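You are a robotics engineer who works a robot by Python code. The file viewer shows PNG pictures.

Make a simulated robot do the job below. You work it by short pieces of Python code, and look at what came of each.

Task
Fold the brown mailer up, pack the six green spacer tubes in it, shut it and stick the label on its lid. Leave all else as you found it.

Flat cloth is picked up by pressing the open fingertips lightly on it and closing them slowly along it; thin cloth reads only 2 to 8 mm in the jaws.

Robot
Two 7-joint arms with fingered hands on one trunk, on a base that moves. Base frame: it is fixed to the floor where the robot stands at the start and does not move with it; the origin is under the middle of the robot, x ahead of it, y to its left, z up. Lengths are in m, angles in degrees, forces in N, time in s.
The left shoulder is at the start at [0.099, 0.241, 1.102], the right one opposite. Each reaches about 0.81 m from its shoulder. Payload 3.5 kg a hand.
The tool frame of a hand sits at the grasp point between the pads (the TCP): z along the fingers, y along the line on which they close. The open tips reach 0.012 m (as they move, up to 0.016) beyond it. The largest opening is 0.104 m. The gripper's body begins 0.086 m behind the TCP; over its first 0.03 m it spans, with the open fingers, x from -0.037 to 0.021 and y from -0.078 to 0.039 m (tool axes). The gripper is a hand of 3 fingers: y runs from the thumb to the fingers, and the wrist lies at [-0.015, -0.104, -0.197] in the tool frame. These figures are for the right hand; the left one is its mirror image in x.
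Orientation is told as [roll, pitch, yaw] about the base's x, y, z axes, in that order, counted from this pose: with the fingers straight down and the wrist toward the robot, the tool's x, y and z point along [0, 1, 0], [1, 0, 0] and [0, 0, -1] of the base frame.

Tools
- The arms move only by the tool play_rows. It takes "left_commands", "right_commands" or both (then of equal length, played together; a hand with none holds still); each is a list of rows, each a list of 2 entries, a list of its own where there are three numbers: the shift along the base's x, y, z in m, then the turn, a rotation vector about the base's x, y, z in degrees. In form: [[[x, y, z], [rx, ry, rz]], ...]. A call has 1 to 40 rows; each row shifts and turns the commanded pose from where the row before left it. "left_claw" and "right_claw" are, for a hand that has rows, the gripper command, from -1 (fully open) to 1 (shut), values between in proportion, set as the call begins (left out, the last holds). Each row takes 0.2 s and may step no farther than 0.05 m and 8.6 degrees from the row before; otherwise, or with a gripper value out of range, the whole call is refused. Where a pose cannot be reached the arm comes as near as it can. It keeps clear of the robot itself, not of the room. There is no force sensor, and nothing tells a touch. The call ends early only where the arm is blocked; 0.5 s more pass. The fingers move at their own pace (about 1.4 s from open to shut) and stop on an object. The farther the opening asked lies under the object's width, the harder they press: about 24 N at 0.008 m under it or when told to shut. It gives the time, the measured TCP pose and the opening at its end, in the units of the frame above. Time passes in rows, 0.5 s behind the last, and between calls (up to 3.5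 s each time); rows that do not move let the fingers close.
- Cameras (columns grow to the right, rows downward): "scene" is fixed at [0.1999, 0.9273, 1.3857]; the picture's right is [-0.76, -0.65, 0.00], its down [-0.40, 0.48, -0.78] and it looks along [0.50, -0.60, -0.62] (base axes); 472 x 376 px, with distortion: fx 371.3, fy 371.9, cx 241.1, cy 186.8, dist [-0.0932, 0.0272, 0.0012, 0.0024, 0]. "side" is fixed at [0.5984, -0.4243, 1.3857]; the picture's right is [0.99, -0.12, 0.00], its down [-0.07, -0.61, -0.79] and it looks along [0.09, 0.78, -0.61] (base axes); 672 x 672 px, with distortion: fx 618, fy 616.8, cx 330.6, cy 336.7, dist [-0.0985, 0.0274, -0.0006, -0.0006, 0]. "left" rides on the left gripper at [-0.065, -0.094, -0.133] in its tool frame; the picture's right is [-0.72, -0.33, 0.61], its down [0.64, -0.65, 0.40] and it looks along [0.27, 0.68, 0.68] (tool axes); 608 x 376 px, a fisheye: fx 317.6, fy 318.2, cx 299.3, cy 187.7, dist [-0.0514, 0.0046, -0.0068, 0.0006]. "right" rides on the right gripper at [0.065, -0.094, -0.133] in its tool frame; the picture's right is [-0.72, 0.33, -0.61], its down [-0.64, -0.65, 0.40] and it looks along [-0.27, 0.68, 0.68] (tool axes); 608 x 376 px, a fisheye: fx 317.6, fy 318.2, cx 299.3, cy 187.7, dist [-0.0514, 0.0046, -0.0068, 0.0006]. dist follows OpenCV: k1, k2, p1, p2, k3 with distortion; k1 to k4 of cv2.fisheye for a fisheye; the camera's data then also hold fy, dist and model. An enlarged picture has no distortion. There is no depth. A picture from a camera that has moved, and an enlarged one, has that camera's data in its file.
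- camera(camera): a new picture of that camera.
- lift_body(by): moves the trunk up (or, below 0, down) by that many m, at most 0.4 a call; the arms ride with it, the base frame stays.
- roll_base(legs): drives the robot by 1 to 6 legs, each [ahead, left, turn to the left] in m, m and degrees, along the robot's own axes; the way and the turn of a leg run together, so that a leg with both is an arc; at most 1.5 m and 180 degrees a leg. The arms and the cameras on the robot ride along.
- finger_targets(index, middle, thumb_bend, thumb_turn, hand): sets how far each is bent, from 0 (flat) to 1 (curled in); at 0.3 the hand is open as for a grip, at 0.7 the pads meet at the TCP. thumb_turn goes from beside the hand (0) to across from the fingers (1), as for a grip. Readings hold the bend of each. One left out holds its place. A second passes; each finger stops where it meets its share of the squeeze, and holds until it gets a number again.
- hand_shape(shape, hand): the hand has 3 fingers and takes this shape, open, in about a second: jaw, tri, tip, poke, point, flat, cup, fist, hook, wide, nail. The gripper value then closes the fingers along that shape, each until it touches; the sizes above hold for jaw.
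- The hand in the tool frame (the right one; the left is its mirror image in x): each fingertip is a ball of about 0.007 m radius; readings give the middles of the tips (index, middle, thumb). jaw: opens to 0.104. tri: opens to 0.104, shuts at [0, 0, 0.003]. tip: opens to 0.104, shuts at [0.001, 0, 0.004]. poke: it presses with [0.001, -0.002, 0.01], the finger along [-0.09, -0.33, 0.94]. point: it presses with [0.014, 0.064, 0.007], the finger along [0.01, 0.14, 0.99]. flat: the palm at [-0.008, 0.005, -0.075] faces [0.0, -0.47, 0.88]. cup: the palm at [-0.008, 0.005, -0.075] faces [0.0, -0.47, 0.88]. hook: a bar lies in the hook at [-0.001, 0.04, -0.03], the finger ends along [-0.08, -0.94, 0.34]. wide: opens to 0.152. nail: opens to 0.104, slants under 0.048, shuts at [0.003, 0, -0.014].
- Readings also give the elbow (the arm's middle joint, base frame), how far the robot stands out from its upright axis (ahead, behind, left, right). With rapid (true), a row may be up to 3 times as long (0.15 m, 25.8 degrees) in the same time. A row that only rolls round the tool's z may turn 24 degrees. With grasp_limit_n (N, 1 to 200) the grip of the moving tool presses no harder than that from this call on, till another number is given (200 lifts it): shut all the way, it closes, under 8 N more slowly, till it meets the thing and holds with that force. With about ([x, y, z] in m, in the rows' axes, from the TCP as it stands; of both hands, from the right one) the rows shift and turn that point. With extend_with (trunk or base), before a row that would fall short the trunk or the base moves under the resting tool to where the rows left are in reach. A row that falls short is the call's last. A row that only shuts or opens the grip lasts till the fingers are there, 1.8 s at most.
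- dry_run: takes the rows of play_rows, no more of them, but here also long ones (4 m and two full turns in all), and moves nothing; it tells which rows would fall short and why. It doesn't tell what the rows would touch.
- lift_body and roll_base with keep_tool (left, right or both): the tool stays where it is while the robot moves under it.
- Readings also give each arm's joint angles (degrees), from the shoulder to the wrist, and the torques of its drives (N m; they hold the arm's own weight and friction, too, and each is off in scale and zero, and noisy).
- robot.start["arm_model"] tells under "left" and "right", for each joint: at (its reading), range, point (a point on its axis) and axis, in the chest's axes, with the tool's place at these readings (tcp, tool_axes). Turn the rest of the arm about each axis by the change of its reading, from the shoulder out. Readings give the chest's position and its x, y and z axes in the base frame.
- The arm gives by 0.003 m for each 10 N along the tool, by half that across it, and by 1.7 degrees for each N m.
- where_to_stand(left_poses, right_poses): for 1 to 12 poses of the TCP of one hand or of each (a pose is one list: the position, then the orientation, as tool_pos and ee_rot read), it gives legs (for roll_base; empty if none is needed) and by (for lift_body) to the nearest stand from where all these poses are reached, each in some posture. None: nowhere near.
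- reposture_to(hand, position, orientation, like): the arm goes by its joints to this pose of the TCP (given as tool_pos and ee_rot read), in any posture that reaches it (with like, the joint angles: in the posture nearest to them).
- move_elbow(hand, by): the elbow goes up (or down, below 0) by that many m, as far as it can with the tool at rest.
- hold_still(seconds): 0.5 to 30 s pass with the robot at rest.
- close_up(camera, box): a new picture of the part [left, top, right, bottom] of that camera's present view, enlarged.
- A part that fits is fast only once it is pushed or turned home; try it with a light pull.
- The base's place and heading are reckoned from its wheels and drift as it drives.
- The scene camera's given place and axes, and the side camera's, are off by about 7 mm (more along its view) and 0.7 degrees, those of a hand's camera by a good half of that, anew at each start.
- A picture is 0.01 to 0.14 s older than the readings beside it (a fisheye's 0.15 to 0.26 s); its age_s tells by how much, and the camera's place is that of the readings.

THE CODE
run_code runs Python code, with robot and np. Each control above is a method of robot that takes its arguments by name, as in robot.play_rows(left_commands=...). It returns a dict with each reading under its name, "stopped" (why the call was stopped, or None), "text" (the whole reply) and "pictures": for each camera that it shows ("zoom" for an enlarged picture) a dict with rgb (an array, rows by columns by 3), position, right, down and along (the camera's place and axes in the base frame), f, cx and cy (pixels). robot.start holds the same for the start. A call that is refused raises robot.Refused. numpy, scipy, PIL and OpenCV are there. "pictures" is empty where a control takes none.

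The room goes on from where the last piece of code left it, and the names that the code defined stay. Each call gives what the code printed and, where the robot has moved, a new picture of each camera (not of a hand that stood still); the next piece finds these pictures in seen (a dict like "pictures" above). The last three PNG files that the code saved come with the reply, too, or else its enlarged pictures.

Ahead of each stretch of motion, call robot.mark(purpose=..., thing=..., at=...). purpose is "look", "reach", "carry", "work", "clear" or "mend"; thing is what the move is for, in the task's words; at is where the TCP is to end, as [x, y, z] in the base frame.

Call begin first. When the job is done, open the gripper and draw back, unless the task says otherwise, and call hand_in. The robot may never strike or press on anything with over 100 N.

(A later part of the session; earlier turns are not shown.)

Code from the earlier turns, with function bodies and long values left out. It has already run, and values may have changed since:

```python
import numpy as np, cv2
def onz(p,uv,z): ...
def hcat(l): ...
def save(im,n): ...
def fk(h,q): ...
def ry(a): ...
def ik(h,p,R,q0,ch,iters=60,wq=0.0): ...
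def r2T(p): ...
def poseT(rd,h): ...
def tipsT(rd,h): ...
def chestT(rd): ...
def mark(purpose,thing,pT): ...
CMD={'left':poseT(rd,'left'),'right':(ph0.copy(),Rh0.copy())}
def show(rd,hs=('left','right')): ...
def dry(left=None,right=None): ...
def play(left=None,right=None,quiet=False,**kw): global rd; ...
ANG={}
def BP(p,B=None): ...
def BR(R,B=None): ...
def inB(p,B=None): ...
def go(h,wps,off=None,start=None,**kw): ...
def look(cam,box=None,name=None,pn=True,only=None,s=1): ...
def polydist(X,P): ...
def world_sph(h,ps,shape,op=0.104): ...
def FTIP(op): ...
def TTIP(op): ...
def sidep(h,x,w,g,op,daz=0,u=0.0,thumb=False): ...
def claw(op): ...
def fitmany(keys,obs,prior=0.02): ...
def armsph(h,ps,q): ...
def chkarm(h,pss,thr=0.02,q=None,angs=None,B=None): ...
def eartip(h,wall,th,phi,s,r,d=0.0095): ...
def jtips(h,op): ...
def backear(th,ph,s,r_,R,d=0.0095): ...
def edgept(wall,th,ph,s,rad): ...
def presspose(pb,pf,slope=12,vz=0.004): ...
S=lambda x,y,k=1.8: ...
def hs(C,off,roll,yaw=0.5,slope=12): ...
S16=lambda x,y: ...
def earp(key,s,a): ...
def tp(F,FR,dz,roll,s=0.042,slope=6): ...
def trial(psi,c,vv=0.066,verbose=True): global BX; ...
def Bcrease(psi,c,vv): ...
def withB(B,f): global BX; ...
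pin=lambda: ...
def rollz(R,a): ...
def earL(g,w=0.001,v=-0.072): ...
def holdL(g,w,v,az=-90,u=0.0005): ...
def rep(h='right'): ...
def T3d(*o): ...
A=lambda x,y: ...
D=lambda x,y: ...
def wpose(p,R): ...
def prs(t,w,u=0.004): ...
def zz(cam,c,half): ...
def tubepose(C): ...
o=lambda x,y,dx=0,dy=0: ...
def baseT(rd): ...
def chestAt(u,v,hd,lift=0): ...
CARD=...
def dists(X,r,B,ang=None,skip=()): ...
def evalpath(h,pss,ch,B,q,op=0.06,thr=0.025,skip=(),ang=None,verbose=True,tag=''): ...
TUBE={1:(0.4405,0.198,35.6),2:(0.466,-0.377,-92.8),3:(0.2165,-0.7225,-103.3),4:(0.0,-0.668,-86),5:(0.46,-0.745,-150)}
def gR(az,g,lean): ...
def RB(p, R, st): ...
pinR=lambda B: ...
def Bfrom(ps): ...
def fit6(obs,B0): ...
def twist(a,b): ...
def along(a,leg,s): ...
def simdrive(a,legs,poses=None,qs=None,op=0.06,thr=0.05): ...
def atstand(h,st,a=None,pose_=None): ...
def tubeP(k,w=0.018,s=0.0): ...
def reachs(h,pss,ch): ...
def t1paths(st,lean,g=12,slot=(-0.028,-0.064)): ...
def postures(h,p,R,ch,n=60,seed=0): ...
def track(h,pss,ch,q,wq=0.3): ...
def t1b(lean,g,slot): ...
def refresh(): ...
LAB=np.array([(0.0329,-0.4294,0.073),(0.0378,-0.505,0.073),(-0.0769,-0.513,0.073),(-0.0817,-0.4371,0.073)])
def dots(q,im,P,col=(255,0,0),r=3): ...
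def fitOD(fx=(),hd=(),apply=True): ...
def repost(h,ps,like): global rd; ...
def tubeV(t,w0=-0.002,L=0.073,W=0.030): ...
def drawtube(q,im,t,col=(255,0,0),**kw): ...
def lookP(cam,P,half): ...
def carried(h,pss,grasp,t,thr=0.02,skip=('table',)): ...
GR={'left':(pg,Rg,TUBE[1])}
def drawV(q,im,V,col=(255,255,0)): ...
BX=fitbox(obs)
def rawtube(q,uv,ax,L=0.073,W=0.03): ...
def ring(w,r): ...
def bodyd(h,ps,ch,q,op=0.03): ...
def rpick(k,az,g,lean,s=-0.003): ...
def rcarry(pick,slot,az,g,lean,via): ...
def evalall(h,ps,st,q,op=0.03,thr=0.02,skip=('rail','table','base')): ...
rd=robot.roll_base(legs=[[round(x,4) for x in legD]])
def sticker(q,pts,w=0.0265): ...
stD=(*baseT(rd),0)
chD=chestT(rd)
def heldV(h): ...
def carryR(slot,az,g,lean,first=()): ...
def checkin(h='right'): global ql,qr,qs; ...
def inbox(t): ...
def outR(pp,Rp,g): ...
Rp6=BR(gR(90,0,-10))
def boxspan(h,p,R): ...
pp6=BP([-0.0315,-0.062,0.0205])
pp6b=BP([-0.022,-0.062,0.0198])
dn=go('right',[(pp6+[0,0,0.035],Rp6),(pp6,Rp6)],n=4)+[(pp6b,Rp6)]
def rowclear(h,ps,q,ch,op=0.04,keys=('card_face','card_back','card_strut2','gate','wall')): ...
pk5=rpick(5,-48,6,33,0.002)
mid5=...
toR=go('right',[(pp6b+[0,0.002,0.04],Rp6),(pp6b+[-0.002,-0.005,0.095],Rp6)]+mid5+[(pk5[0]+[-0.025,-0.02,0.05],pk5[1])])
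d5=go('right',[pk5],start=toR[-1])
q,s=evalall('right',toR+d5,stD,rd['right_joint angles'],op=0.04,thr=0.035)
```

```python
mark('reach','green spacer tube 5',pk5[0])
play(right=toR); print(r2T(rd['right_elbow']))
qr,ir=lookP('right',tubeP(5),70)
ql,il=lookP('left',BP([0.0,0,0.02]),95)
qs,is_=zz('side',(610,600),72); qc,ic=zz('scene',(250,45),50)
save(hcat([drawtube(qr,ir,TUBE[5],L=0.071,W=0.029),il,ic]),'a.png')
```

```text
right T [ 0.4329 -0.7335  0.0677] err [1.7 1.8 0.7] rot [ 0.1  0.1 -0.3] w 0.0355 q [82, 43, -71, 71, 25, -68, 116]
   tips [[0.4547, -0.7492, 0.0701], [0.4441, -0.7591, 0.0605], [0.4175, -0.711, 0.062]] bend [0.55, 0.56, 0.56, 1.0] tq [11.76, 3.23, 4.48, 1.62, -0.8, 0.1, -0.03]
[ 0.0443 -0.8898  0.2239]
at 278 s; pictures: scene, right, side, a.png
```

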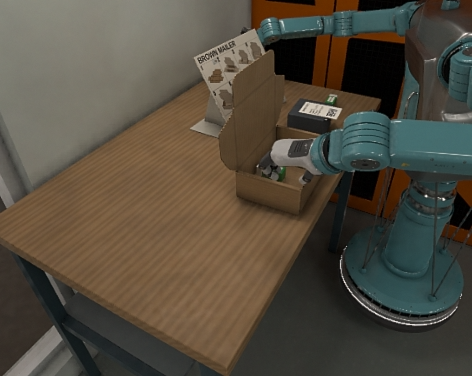

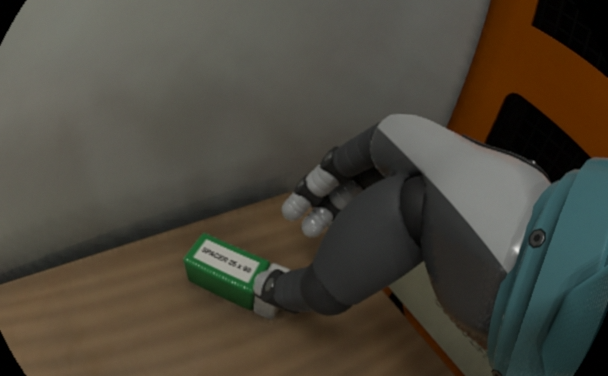

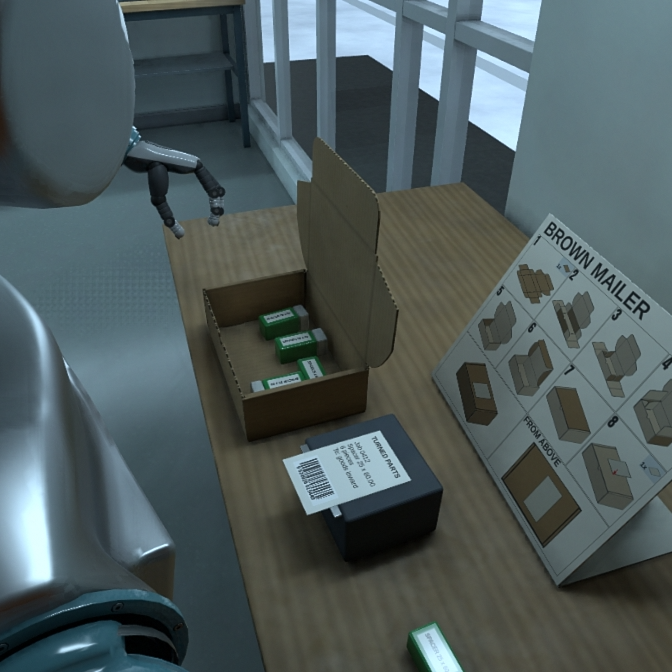

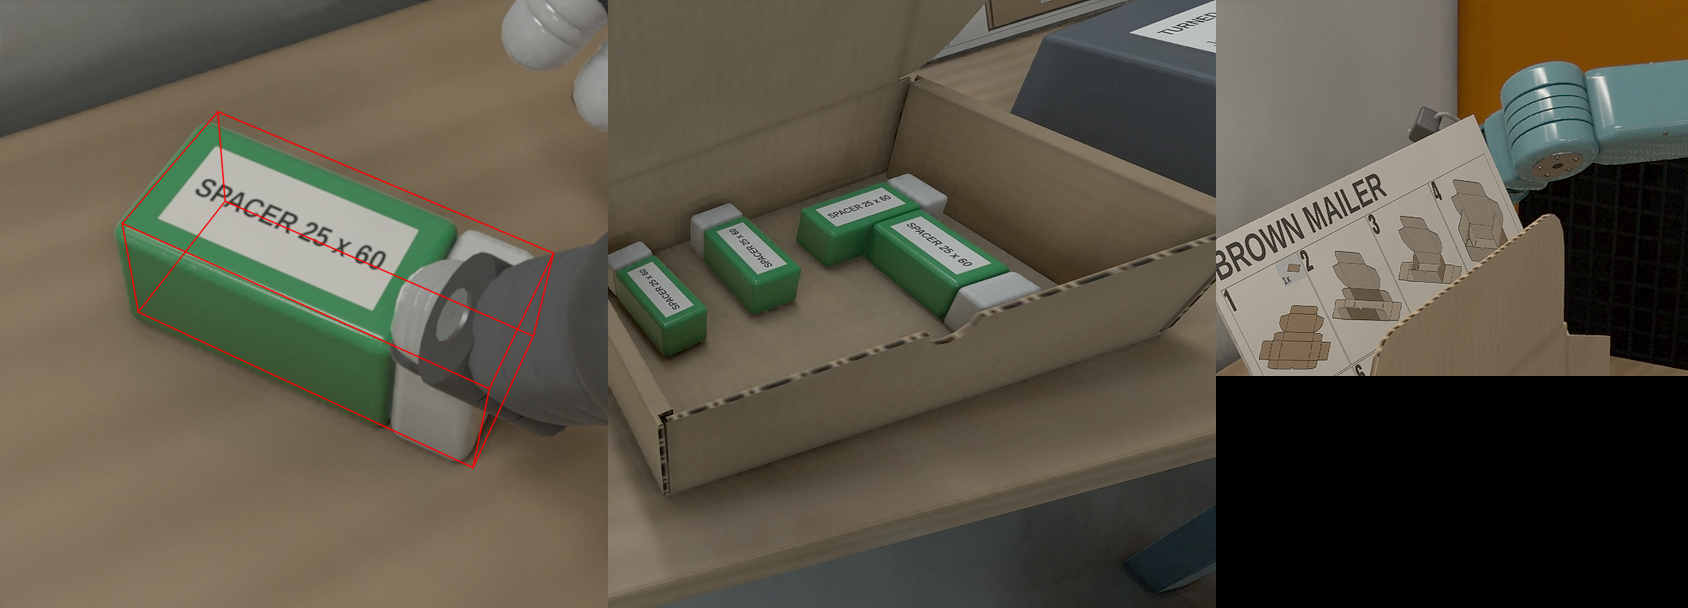

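```python
TUBE[5]=sticker(qr,[(216,146),(158,219),(419,229),(376,310)])
def housing(h,ps,q,ch):
    q,e,pts=ik(h,ps[0],ps[1],q,ch,wq=0.3); ax=fk(h,q)[3]@ch[1].T; a=ax[5]; b=np.cross(a,[0,0,1.]); b/=np.linalg.norm(b); c=np.cross(a,b)
    return np.array([pts[5]+s*0.05*a+0.043*(np.cos(t)*b+np.sin(t)*c) for s in(-1,0,1) for t in np.linspace(0,2*np.pi,24)])
X=housing('right',CMD['right'],rd['right_joint angles'],chD); save(dots(qc,ic,X,r=1),'a.png')
for az_,g_,l_ in ((-48,6,33),(-46,6,36)):
    pk5=rpick(5,az_,g_,l_,-0.001); X=housing('right',pk5,rd['right_joint angles'],chD); print(polydist(X,CARD['face']).min())
pk5=(tubeP(5,0.0165,-0.001),gR(-47,6,34))
if polydist(housing('right',pk5,rd['right_joint angles'],chD),CARD['face']).min()>0.012:
    d5=go('right',[(pk5[0]+[-0.01,-0.008,0.028],pk5[1]),pk5],n=4)
    play(right=d5,right_claw=claw(0.056),quiet=True)
    play(right=[CMD['right']],right_claw=1,grasp_limit_n=16)
    GR['right']=(poseT(rd,'right')[0],CMD['right'][1],TUBE[5])
    qr,ir=lookP('right',tubeP(5),90); save(drawtube(qr,ir,TUBE[5],L=0.071,W=0.029),'b.png')
```

```text
len 0.0427 wid 0.0183 (0.459, -0.7121, -142.7)
0.014026591046475344
0.021661674481914275
right T [ 0.4616 -0.7108  0.0155] err [ 1.8  0.7 -1. ] rot [ 0.3  0.2 -0.1] w 0.0221 q [79, 32, -70, 52, 22, -56, 115]
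   tips [[0.4792, -0.7192, 0.0158], [0.4677, -0.7293, 0.0075], [0.4482, -0.6926, 0.0115]] bend [0.61, 0.62, 0.6, 1.0] tq [12.42, 2.46, 3.71, 1.18, -0.6, 0.06, -0.06]
at 281 s; pictures: scene, right, side, a.png, b.png
```

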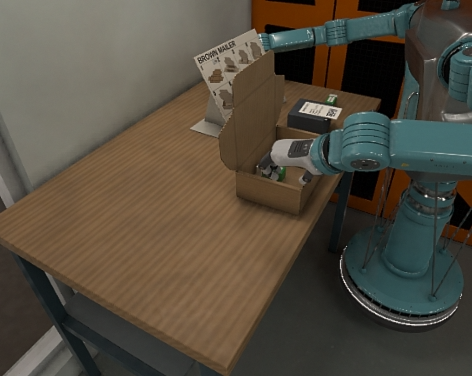

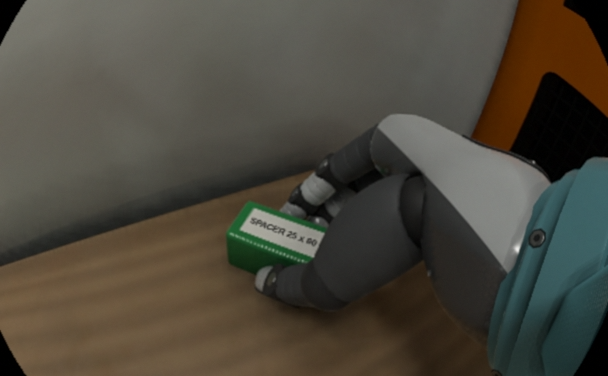

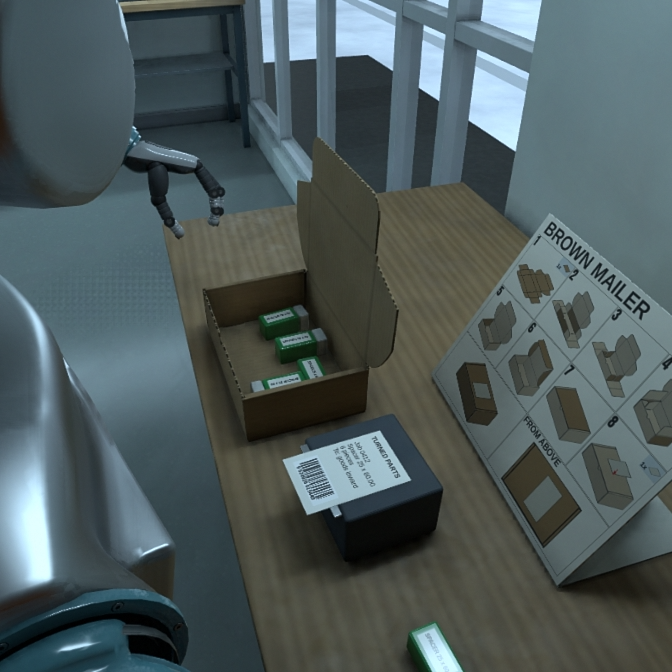

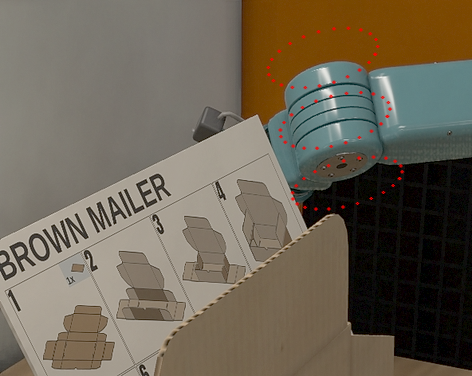

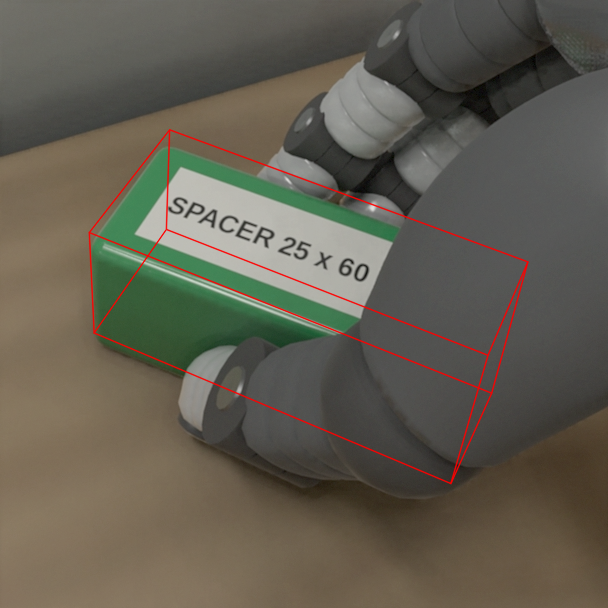

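```python
HG=np.array([0.0795,0,0.074])
def LF(th):
    t=np.radians(th); return np.array([-np.cos(t),0,-np.sin(t)]),np.array([-np.sin(t),0,np.cos(t)])
def Lp(th,x,y,v): ex,ey=LF(th); return HG+x*ex+y*ey+[0,v,0]
def tipl(h,op):
    m=1 if h=='right' else -1; y=op/2+0.007
    return np.array([m*0.006,y,0.004]),np.array([-m*0.011,y,0.004]),np.array([0,-y,0.0025])
def flapT(s,th,ph,xt,yt,off=0.009):
    p=np.radians(ph); return Lp(th,xt*np.sin(p)-off*np.cos(p),yt,s*(0.115+xt*np.cos(p)+off*np.sin(p)))
def oriF(h,th,az,g,lean): m=1 if h=='right' else -1; return ry(-th)@gR(m*az,g,m*lean)
def foldpose(h,ph,th=-2,op=0.07,g=12,lean=-18,xt=0.045,yt=0.113,off=0.009,gap=0.0088):
    s=-1 if h=='right' else 1; I,M,Tt=tipl(h,op); T_=flapT(s,th,ph,xt,yt,off); ex,ey=LF(th)
    f=lambda az:(T_+oriF(h,th,az,g,lean)@(M-Tt)-HG)@ex-gap
    az=brentq(f,30,160); R=oriF(h,th,az,g,lean); return BP(T_-R@Tt),BR(R),az
def pinchpose(h,th,ph=93,xt=0.042,yt=0.112,g=12,lean=-18):
    s=-1 if h=='right' else 1; R=oriF(h,th,90-(ph-90),g,lean); return BP(flapT(s,th,ph,xt,yt,0)-R@[0,0,0.003]),BR(R)
from scipy.optimize import brentq
def angs(th,ph=None,tk=0): return {**ANG,'lid':th,'dL':ph or 0,'dR':ph or 0,'tuck':tk}
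def handclear(h,ps,ang,op,shape='jaw',thr=0.008,skip=()):
    X,r,N=world_sph(h,ps,shape,op); return {k:(int(round(v[0]*1000)),N[v[1]]) for k,v in dists(X,r,BX,ang,skip).items() if v[0]<thr}
for g_,l_ in ((12,-18),(20,-22),(20,-30)):
    print('g,lean',g_,l_)
    p=foldpose('right',0,g=g_,lean=l_,off=0.018,gap=0.017); print('entry',round(p[2]),handclear('right',p[:2],angs(-2),0.07,thr=0.012))
    for ph in (0,30,60,85):
        p=foldpose('right',ph,g=g_,lean=l_); print(ph,round(p[2]),inB(p[0]).round(3),handclear('right',p[:2],angs(-2,ph),0.07))
    for th in (0,48): p=pinchpose('right',th,g=g_,lean=l_); print('pinch',th,inB(p[0]).round(3),inB(p[0]+p[1]@[-0.015,-0.104,-0.197]).round(3),handclear('right',p,angs(th,93),0.003,thr=0.02))
```

```text
g,lean 12 -18
entry 119 {'lid': (10, 'middle'), 'tuck': (9, 'palm'), 'dR': (-3, 'thumb')}
0 106 [ 0.078 -0.122  0.198] {'lid': (2, 'middle'), 'tuck': (6, 'palm'), 'dR': (-10, 'thumb')}
30 90 [ 0.066 -0.118  0.198] {'lid': (2, 'middle'), 'tuck': (6, 'middle'), 'dR': (-9, 'thumb')}
60 76 [ 0.056 -0.105  0.199] {'lid': (2, 'middle'), 'tuck': (5, 'middle'), 'dR': (-8, 'thumb')}
85 69 [ 0.051 -0.089  0.199] {'lid': (2, 'middle'), 'tuck': (4, 'middle'), 'dR': (-6, 'thumb')}
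pinch 0 [ 0.037 -0.113  0.189] [-0.009 -0.254  0.356] {'dR': (-4, 'index')}
pinch 48 [-0.034 -0.113  0.119] [-0.19  -0.254  0.197] {'dR': (-4, 'index')}
g,lean 20 -22
entry 116 {'lid': (10, 'middle'), 'dR': (-3, 'thumb')}
0 103 [ 0.078 -0.124  0.203] {'lid': (2, 'middle'), 'tuck': (5, 'middle'), 'dR': (-9, 'thumb')}
30 86 [ 0.066 -0.119  0.203] {'lid': (2, 'middle'), 'tuck': (5, 'middle'), 'dR': (-9, 'thumb')}
60 71 [ 0.056 -0.107  0.203] {'lid': (2, 'middle'), 'tuck': (4, 'middle'), 'dR': (-8, 'thumb')}
85 64 [ 0.051 -0.091  0.204] {'lid': (2, 'middle'), 'tuck': (4, 'middle'), 'dR': (-5, 'thumb')}
pinch 0 [ 0.036 -0.114  0.189] [-0.014 -0.276  0.333] {'dR': (-6, 'index')}
pinch 48 [-0.034 -0.114  0.119] [-0.176 -0.276  0.178] {'dR': (-6, 'index')}
g,lean 20 -30
entry 113 {'lid': (10, 'middle'), 'dR': (-6, 'thumb')}
0 100 [ 0.078 -0.123  0.202] {'lid': (2, 'middle'), 'tuck': (6, 'middle'), 'dR': (-9, 'thumb')}
30 83 [ 0.066 -0.119  0.202] {'lid': (2, 'middle'), 'tuck': (6, 'middle'), 'dR': (-9, 'thumb')}
60 68 [ 0.056 -0.106  0.202] {'lid': (2, 'middle'), 'tuck': (5, 'middle'), 'dR': (-9, 'thumb')}
85 61 [ 0.052 -0.09   0.203] {'lid': (2, 'middle'), 'tuck': (5, 'middle'), 'dR': (-7, 'thumb')}
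pinch 0 [ 0.036 -0.114  0.188] [-0.034 -0.275  0.325] {'dR': (-6, 'index')}
pinch 48 [-0.035 -0.114  0.118] [-0.183 -0.275  0.158] {'dR': (-6, 'index')}
at 281 s; pictures: none, as the robot has not moved
```

```python
stE=(-0.535,-0.215,2,0); chE=chestAt(*stE); a0=baseT(rd); legE=twist(a0,stE); print(legE)
pRr=(np.array([0.175,-0.695,0.135]),gR(0,4,14))
ret=go('right',[(pk5[0]+[-0.015,-0.012,0.04],pk5[1])]+mid5[::-1][:3]+[pRr])
qR,s=evalall('right',ret,stD,rd['right_joint angles'],op=0.03,thr=0.04); print(len(ret),qR.round(0),s); carried('right',ret,pk5,TUBE[5],0.04)
simdrive(a0,[legE],poses={'left':CMD['left'],'right':pRr},qs={'left':rd['left_joint angles'],'right':qR},op=0.03,thr=0.06)
sR=atstand('right',stE,a0,pRr)
pp5=BP([-0.034,0.045,0.0195]); Rp5=BR(gR(5.7,0,33))
pl5=go('right',[(BP([-0.03,-0.1,0.135]),gR(0,2,26)),(pp5+[0.0,-0.02,0.09],Rp5),(pp5,Rp5)],start=sR)
q,s=evalall('right',pl5,stE,qR,op=0.037,thr=0.03); print(q.round(0),s); carried('right',pl5,GR['right'][:2],TUBE[5],0.035); boxspan('right',pp5,Rp5)
pk4=rpick(4,4,0,-5)
to4=go('right',[(pp5+[0.0,-0.02,0.09],Rp5),(BP([-0.03,-0.1,0.125]),gR(4,0,22)),(np.array([-0.02,-0.56,0.125]),gR(4,0,3)),(pk4[0]+[0,0.005,0.055],pk4[1]),pk4],start=(pp5,Rp5))
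q,s=evalall('right',to4,stE,q,op=0.05,thr=0.03); print(q.round(0),s)
pp4=BP([-0.031,-0.018,0.02]); Rp4=BR(gR(90,0,-5))
pl4=go('right',[(pk4[0]+[0,0.0,0.07],pk4[1]),(np.array([-0.02,-0.56,0.125]),gR(25,0,-5)),(BP([-0.03,-0.1,0.125]),gR(78,0,-5)),(pp4+[0,-0.01,0.09],Rp4),(pp4,Rp4)],start=pk4)
q,s=evalall('right',pl4,stE,q,op=0.037,thr=0.03); print(q.round(0),s)
```

```text
[-0.0733826423325878, 0.39041607938834044, -15.707313055724864]
11 [ 85.  73. -68. 132.  53. -77.  83.] e 0.000 body 0.183 reach 0.29-0.53 elw 0.21 elv -1.02 q2 35..72 q7 81..114 {'card_face': (27, 'fore'), 'gate': (21, 'upper')}
tube {'card_face': (0.035, 9)}
left ends [-0.101  0.251  0.15 ] {}
right ends [-0.015 -0.475  0.135] {'card_face': (np.float64(0.053), 'index', 1), 'gate': (np.float64(0.021), 'upper', 0), 'printer': (np.float64(0.049), 'middle', 9), 'label': (np.float64(0.047), 'middle', 9)}
max u -0.3963223321485963
[ 70.  30. -81. 119.  27. -63.  98.] e 0.000 body 0.121 reach 0.26-0.34 elw 0.16 elv -0.72 q2 30..71 q7 85..97 {'F': (2, 'thumb')}
tube {'label': (0.033, 0), 'F': (0.025, 9), 'base': (-0.002, 10), 'iL': (0.035, 10)}
span [-0.0518  0.0059  0.0002] [-0.0175  0.0782  0.0321]
[ 76.  85. -78. 105.  62. -44.  28.] e 0.000 body 0.130 reach 0.28-0.40 elw 0.17 elv -0.75 q2 30..86 q7 24..97 {'F': (4, 'thumb')}
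[ 81.  33. -78. 105.  82. -58. -25.] e 0.000 body 0.165 reach 0.33-0.40 elw 0.21 elv -0.75 q2 32..87 q7 -24..25 {'F': (20, 'index')}
at 281 s; pictures: none, as the robot has not moved
```

```python
pRr=(np.array([0.17,-0.685,0.135]),gR(-2,2,5))
ret=go('right',[(pk5[0]+[-0.015,-0.012,0.04],pk5[1])]+mid5[::-1][:3]+[pRr])
qR,s=evalall('right',ret,stD,rd['right_joint angles'],op=0.03,thr=0.04); print(len(ret),qR.round(0),s)
simdrive(a0,[legE],poses={'left':CMD['left'],'right':pRr},qs={'left':rd['left_joint angles'],'right':qR},op=0.03,thr=0.06)
r=dry(right=ret)
if 'every row' in r['text']:
    mark('carry','green spacer tube 5',pRr[0])
    play(right=ret)
    if rd['right_gripper_width']>0.018 and not rd['stopped']:
        mark('carry','green spacer tube 5',atstand('right',stE)[0])
        rd=robot.roll_base(legs=[[round(x,4) for x in twist(baseT(rd),stE)]])
        print(rd['stopped'],rd['t'],baseT(rd)); refresh(); show(rd)
```

```text
12 [ 90.  64. -70. 130.  53. -92.  83.] e 0.000 body 0.169 reach 0.30-0.53 elw 0.21 elv -1.00 q2 35..68 q7 81..114 {'card_face': (27, 'fore'), 'gate': (35, 'upper')}
left ends [-0.101  0.251  0.15 ] {}
right ends [-0.017 -0.464  0.135] {'card_face': (np.float64(0.05), 'index', 0), 'gate': (np.float64(0.056), 'upper', 0), 'printer': (np.float64(0.05), 'middle', 8), 'label': (np.float64(0.048), 'middle', 9)}
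max u -0.3963223321485963
DRY: every row is in reach
right fingertips at the last pose, as now bent (base frame): [[0.914, -0.159, 0.932], [0.916, -0.175, 0.932], [0.875, -0.171, 0.933]]
right T [ 0.1695 -0.6848  0.1357] err [-0.5  0.2  0.7] rot [-0.2  0.  -0.2] w 0.0211 q [90, 64, -71, 130, 53, -91, 84]
   tips [[0.1865, -0.6792, 0.1316], [0.1864, -0.6954, 0.1322], [0.1457, -0.6829, 0.1321]] bend [0.62, 0.63, 0.6, 1.0] tq [8.45, 1.23, 5.23, -0.34, -0.69, 0.17, -0.07]
None 286.7 (np.float64(-0.5370175843326084), np.float64(-0.22166166992966055), 1.7073130557248708)
left T [-0.0973  0.2438  0.1513] err [0. 0. 0.] rot [0. 0. 0.] w 0.0366 q [89, 101, -79, 102, 128, -49, -15]
   tips [[-0.0722, 0.2331, 0.153], [-0.0693, 0.248, 0.1464], [-0.1241, 0.2469, 0.1449]] bend [0.55, 0.55, 0.57, 1.0] tq [4.14, 3.41, 6.84, 0.08, 0.33, 0.44, 0.07]
right T [-0.0204 -0.472   0.1349] err [0. 0. 0.] rot [0. 0. 0.] w 0.0205 q [90, 64, -71, 130, 53, -91, 84]
   tips [[-0.0016, -0.472, 0.1306], [-0.009, -0.4875, 0.1311], [-0.0418, -0.4643, 0.1308]] bend [0.62, 0.63, 0.6, 1.0] tq [8.18, 2.24, 5.16, -0.25, -0.62, 0.18, -0.06]
at 287 s; pictures: scene, right, left, side
```

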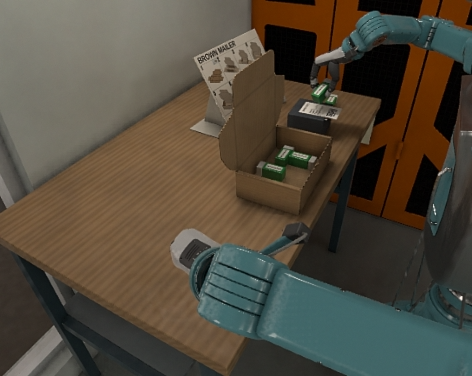

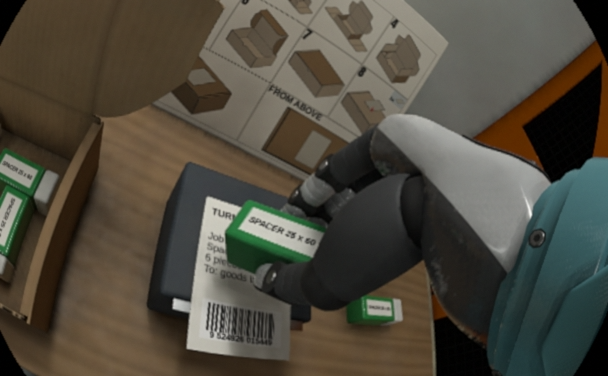

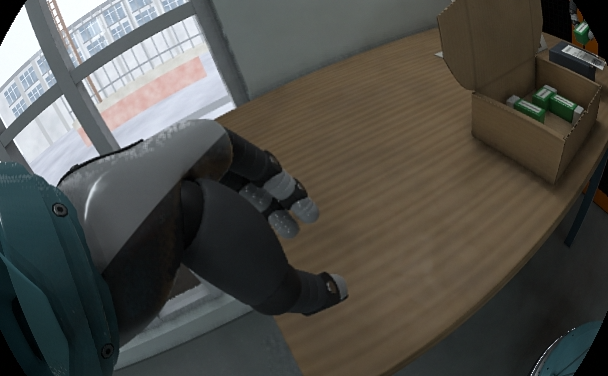

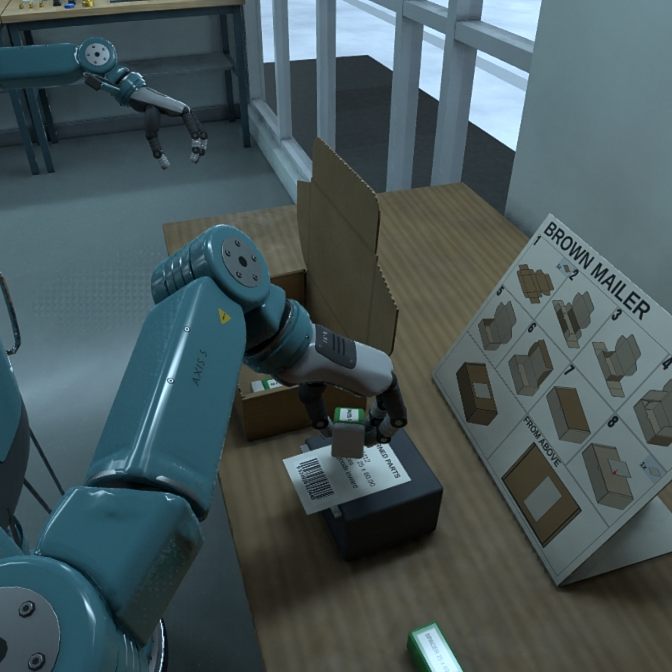

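```python
tl,tr=tipsT(rd,'left'),tipsT(rd,'right')
q1,i1=zz('side',(180,150),56); i1=dots(q1,i1,tl,r=5)
q2,i2=zz('side',(350,420),56); i2=dots(q2,i2,tr,r=5)
q3,i3=zz('scene',(322,88),40); i3=dots(q3,i3,tr,r=5)
save(hcat([i1,i2,i3]),'a.png')
ql,il=look('left',[440,30,608,198]); 
qr,ir=look('right',[20,96,300,376]); ir=dots(qr,ir,LAB)
q4,i4=lookP('right',tubeP(4),45); i4=drawtube(q4,i4,TUBE[4],L=0.071,W=0.029)
save(hcat([il,ir,i4]),'b.png')
```

```text
at 287 s; pictures: a.png, b.png
```

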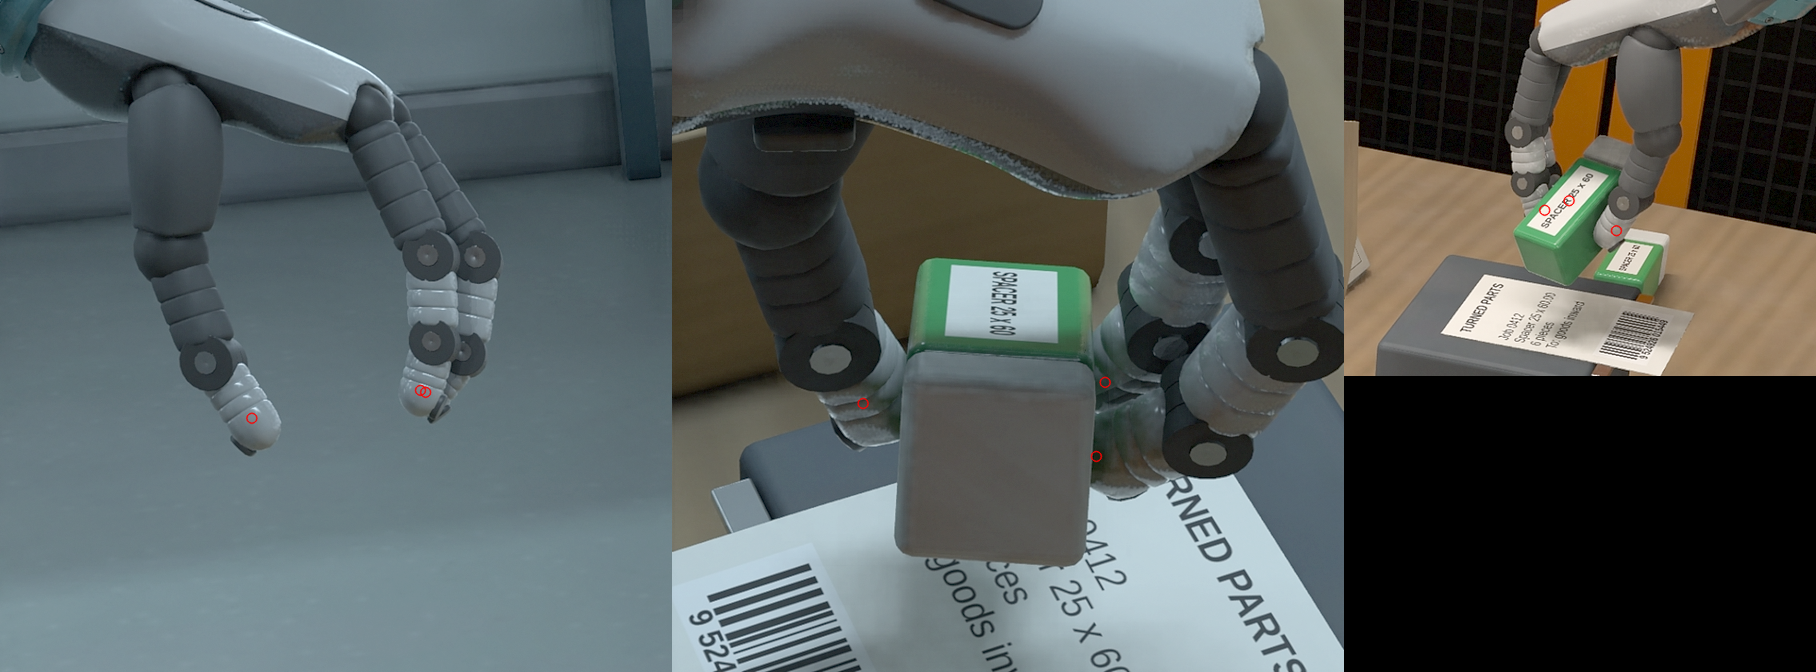

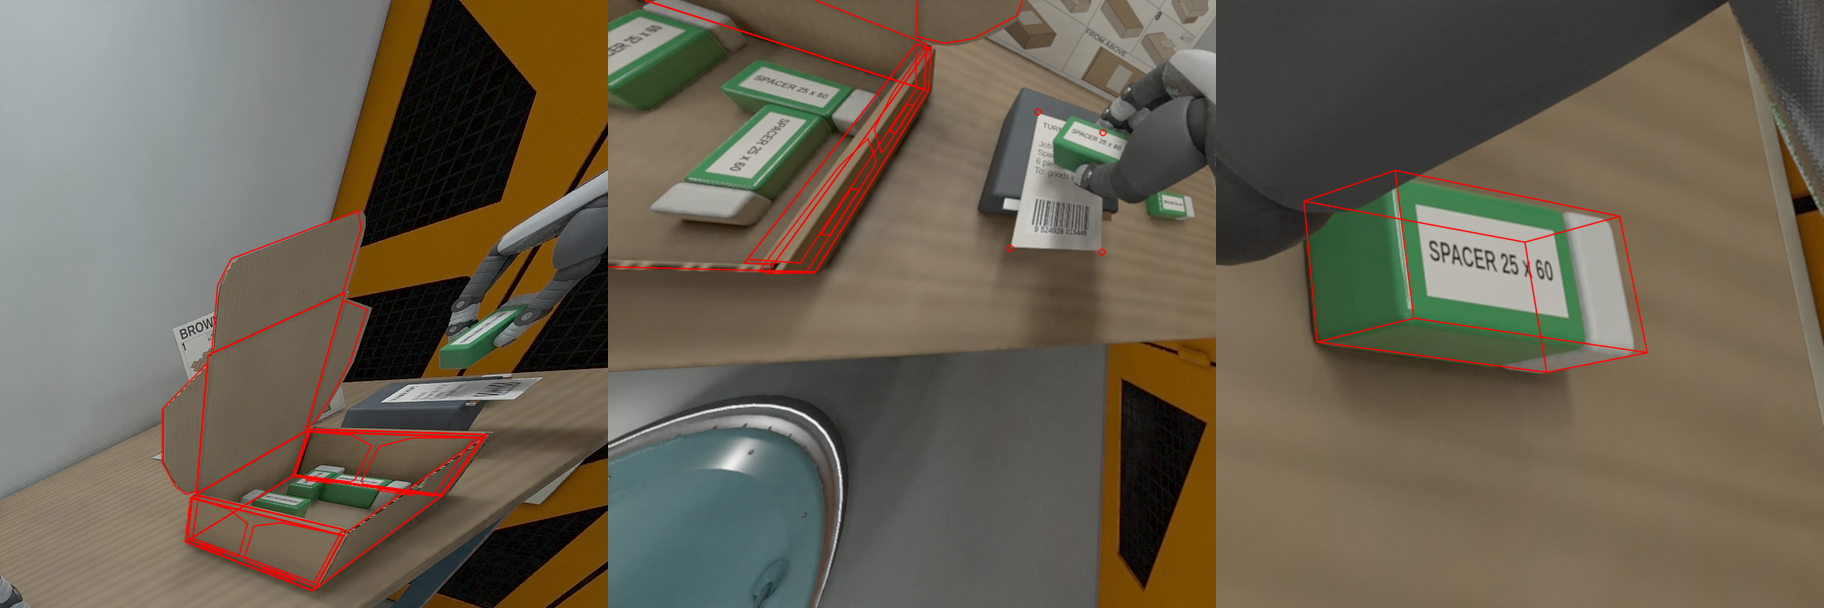

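```python
fx=[(q1,(260,428),tl[2]),(q1,(421,396),tl[0]),(q2,(880-672,415),tr[2]),(q2,(1112-672,466),tr[1]),(q3,(1608-1344,232),tr[2])]
hd=[(qr,(1039-608,114),LAB[0]),(qr,(1013-608,250),LAB[3]),(qr,(1101-608,250),LAB[2])]
fitOD(fx,hd)
stE=(*baseT(rd),0); chE=chestT(rd)
q4,i4=lookP('right',tubeP(4),45)
TUBE[4]=sticker(q4,[(1416-1216,205),(1427-1216,296),(1554-1216,225),(1571-1216,318)])
pp5=BP([-0.031,0.054,0.0195]); Rp5=BR(gR(4,1,33))
pl5=go('right',[(BP([-0.02,-0.1,0.135]),gR(0,2,24)),(pp5+[0.002,-0.015,0.085],Rp5)])
dn=go('right',[(pp5+[0.001,-0.003,0.035],Rp5),(pp5,Rp5)],start=pl5[-1])
q,s=evalall('right',pl5+dn,stE,rd['right_joint angles'],op=0.035,thr=0.03); print(q.round(0),s); carried('right',pl5+dn,GR['right'][:2],TUBE[5],0.035); boxspan('right',pp5,Rp5)
r=dry(right=pl5+dn)
if 'every row' in r['text']:
    mark('carry','green spacer tube 5',pp5); play(right=pl5); checkin()
```

```text
delta mm,deg [ 1.47 -0.61  0.06] rms 2.6 [3.4 2.1 2.5 2.1 2.5 2.2 2.8 2.9]
base [-0.5355 -0.2223  1.766 ]
len 0.043 wid 0.0179 (-0.0011, -0.667, -85.1)
[ 71.  26. -82. 117.  24. -66. 101.] e 0.000 body 0.127 reach 0.28-0.35 elw 0.16 elv -0.71 q2 26..62 q7 85..101 {'F': (3, 'thumb')}
tube {'printer': (0.032, 0), 'label': (0.03, 0), 'F': (0.029, 11), 'sL': (0.033, 10), 'iL': (0.026, 11), 'base': (-0.002, 11)}
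span [-0.0473  0.0155  0.0004] [-0.0161  0.0866  0.0319]
DRY: every row is in reach
right fingertips at the last pose, as now bent (base frame): [[0.576, 0.321, 0.82], [0.58, 0.307, 0.812], [0.54, 0.304, 0.819]]
right T [-0.0564 -0.164   0.1031] err [ 0.7  1.8 -1.4] rot [ 0.  -0.4 -0.2] w 0.0204 q [79, 28, -75, 124, 36, -73, 100]
   tips [[-0.0395, -0.1548, 0.1021], [-0.038, -0.1696, 0.0937], [-0.0798, -0.1648, 0.1003]] bend [0.62, 0.63, 0.6, 1.0] tq [9.55, -0.69, 5.26, 1.62, -0.79, 0.35, -0.03]
at 289 s; pictures: scene, right, side, a.png
```

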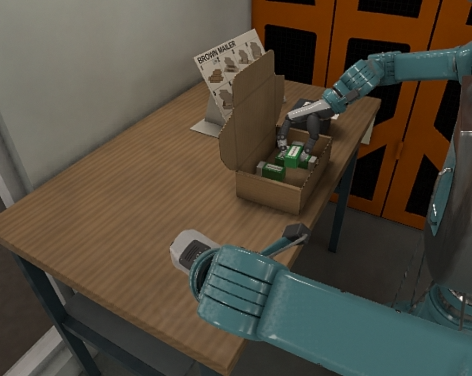

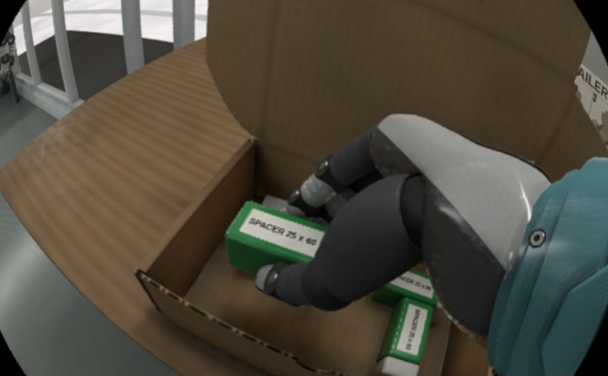

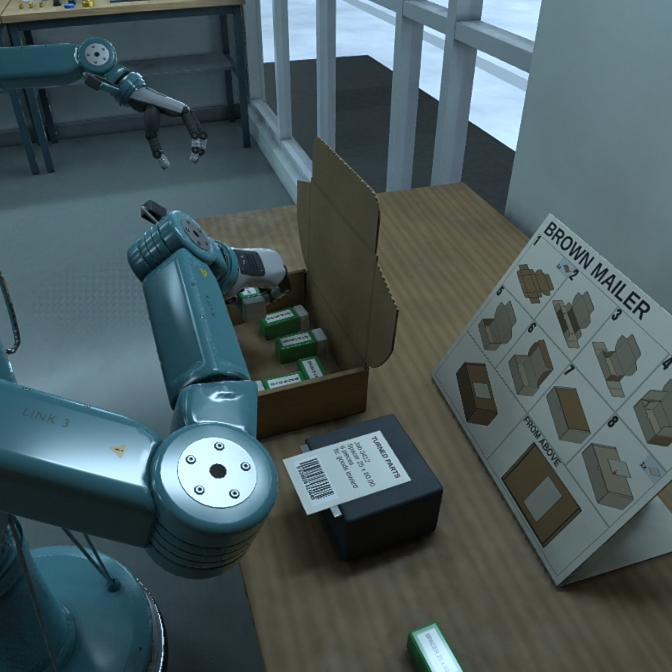

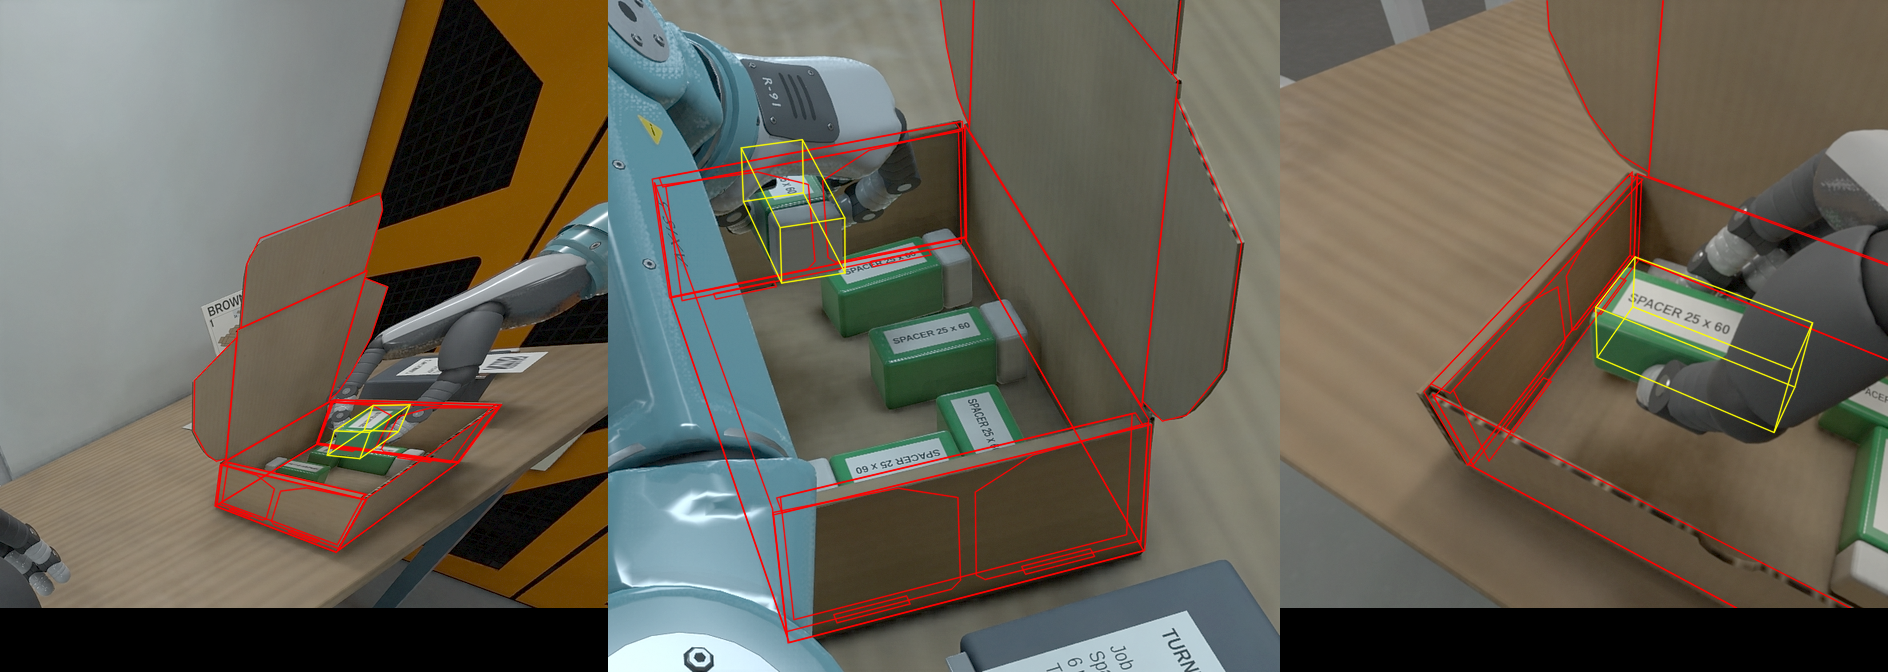

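```python
for n,pts in (('T1',[(843-608,337),(971-608,305),(827-608,311)]),('T3',[(888-608,408),(1026-608,380),(873-608,383)])):
    print(n,[inB(p).round(4).tolist() for p in onz(qs,pts,0.001)])
X,r,N=world_sph('right',(pp5,Rp5),'jaw',0.024); Xb=np.array([inB(x) for x in X])
for x,rr,n in zip(Xb,r,N):
    if x[2]<0.04 and n!='thumb': print(n,x.round(3),round(rr,4))
```

```text
T1 [[-0.0048, 0.063, 0.001], [0.0638, 0.0665, 0.001], [-0.0068, 0.0864, 0.001]]
T3 [[0.001, 0.0028, 0.001], [0.0701, 0.0004, 0.001], [-0.0006, 0.0232, 0.001]]
middle [-0.011  0.048  0.01 ] 0.0075
middle [-0.005  0.044  0.018] 0.0085
middle [0.002 0.04  0.025] 0.0095
middle [0.006 0.036 0.031] 0.0098
middle [0.01  0.032 0.037] 0.0102
index [-0.013  0.062  0.02 ] 0.0075
index [-0.012  0.059  0.027] 0.0085
index [-0.011  0.055  0.035] 0.0095
at 289 s; pictures: none, as the robot has not moved
```

```python
pp5=BP([-0.0325,0.059,0.0205])
dn=go('right',[(pp5+[0.001,-0.002,0.035],Rp5),(pp5,Rp5)],n=4)
play(right=dn,quiet=True)
mark('clear','green spacer tube 5',pp5+[0,-0.02,0.09])
play(right=[CMD['right']],right_claw=claw(0.035)); checkin()
pk4=rpick(4,TUBE[4][2]+90,0,-5,-0.002)
to4=go('right',[(pp5+[0.001,-0.006,0.04],Rp5),(pp5+[0.003,-0.025,0.09],Rp5),(BP([-0.02,-0.1,0.125]),gR(4,0,22)),(np.array([-0.01,-0.56,0.122]),gR(4,0,3)),(pk4[0]+[0,0.006,0.06],pk4[1])])
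q,s=evalall('right',to4,stE,rd['right_joint angles'],op=0.036,thr=0.03); print(q.round(0),s); dry(right=to4);
```

```text
right T [-0.0603 -0.145   0.0211] err [0.5 0.8 0.6] rot [ 0.1 -0.3  0. ] w 0.0376 q [70, 26, -81, 117, 23, -66, 101]
   tips [[-0.0388, -0.1372, 0.0218], [-0.035, -0.1501, 0.0124], [-0.0867, -0.1452, 0.0179]] bend [0.6, 0.56, 0.54, 1.0] tq [9.64, 1.66, 4.68, 1.28, -0.76, -0.13, -0.06]
[ 81.  86. -72. 109.  68. -54.  25.] e 0.000 body 0.133 reach 0.29-0.38 elw 0.16 elv -0.76 q2 25..85 q7 24..100 {'F': (9, 'thumb')}
DRY: every row is in reach
right fingertips at the last pose, as now bent (base frame): [[0.741, -0.166, 0.875], [0.749, -0.181, 0.875], [0.696, -0.185, 0.875]]
at 292 s; pictures: scene, right, side, a.png
```

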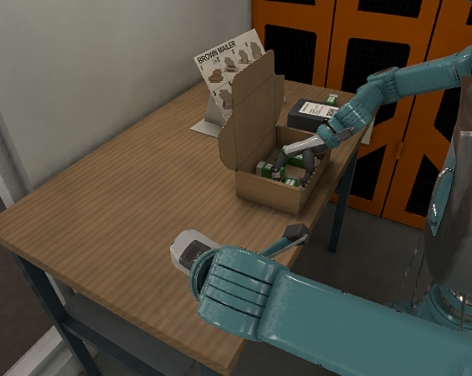

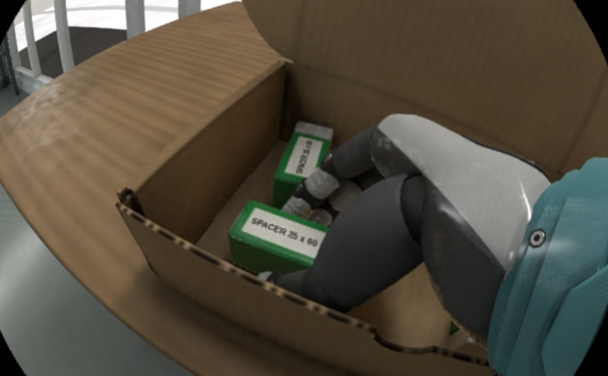

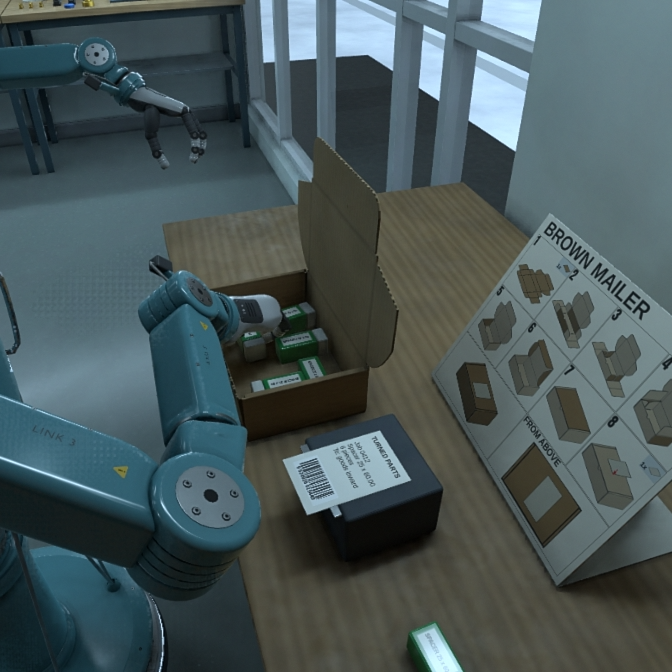

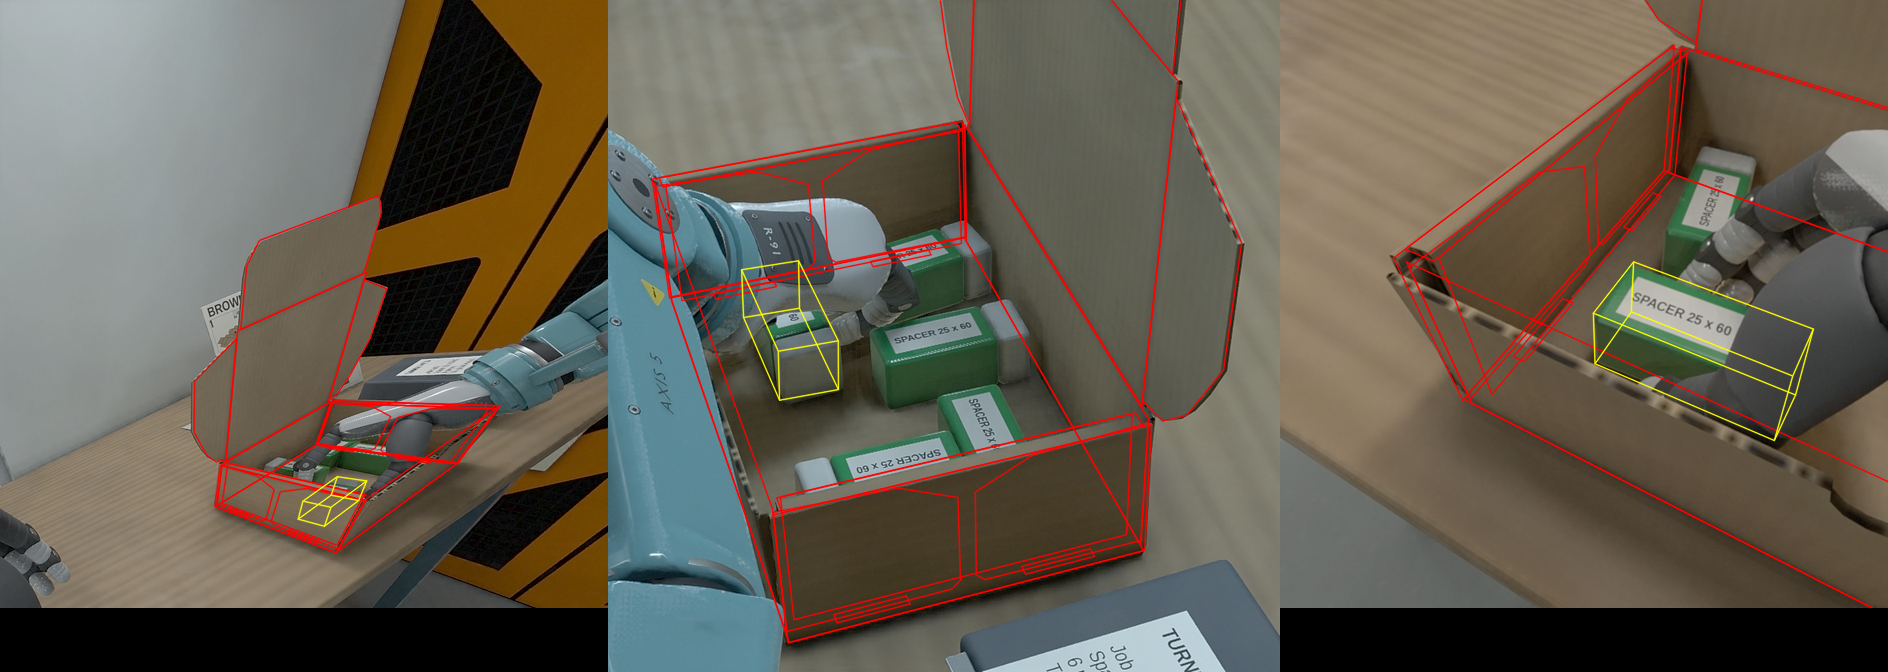

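```python
mark('reach','green spacer tube 6',pk4[0])
play(right=to4)
qr,ir=lookP('right',tubeP(4),70); qs,is_=look('side',[190,230,410,450]); qc,ic=look('scene',[225,105,345,225])
save(hcat([drawtube(qr,ir,TUBE[4],L=0.071,W=0.029),is_,ic]),'a.png')
```

```text
right T [-0.0018 -0.6591  0.077 ] err [-0.5 -0.1 -0. ] rot [ 0.1 -0.1  0.3] w 0.0351 q [79, 86, -70, 108, 69, -54, 24]
   tips [[0.021, -0.6508, 0.0723], [0.0237, -0.6683, 0.0744], [-0.0272, -0.6622, 0.0738]] bend [0.57, 0.56, 0.56, 1.0] tq [5.58, 5.27, 5.31, 0.03, -0.16, 0.27, -0.04]
at 295 s; pictures: scene, right, side, a.png
```

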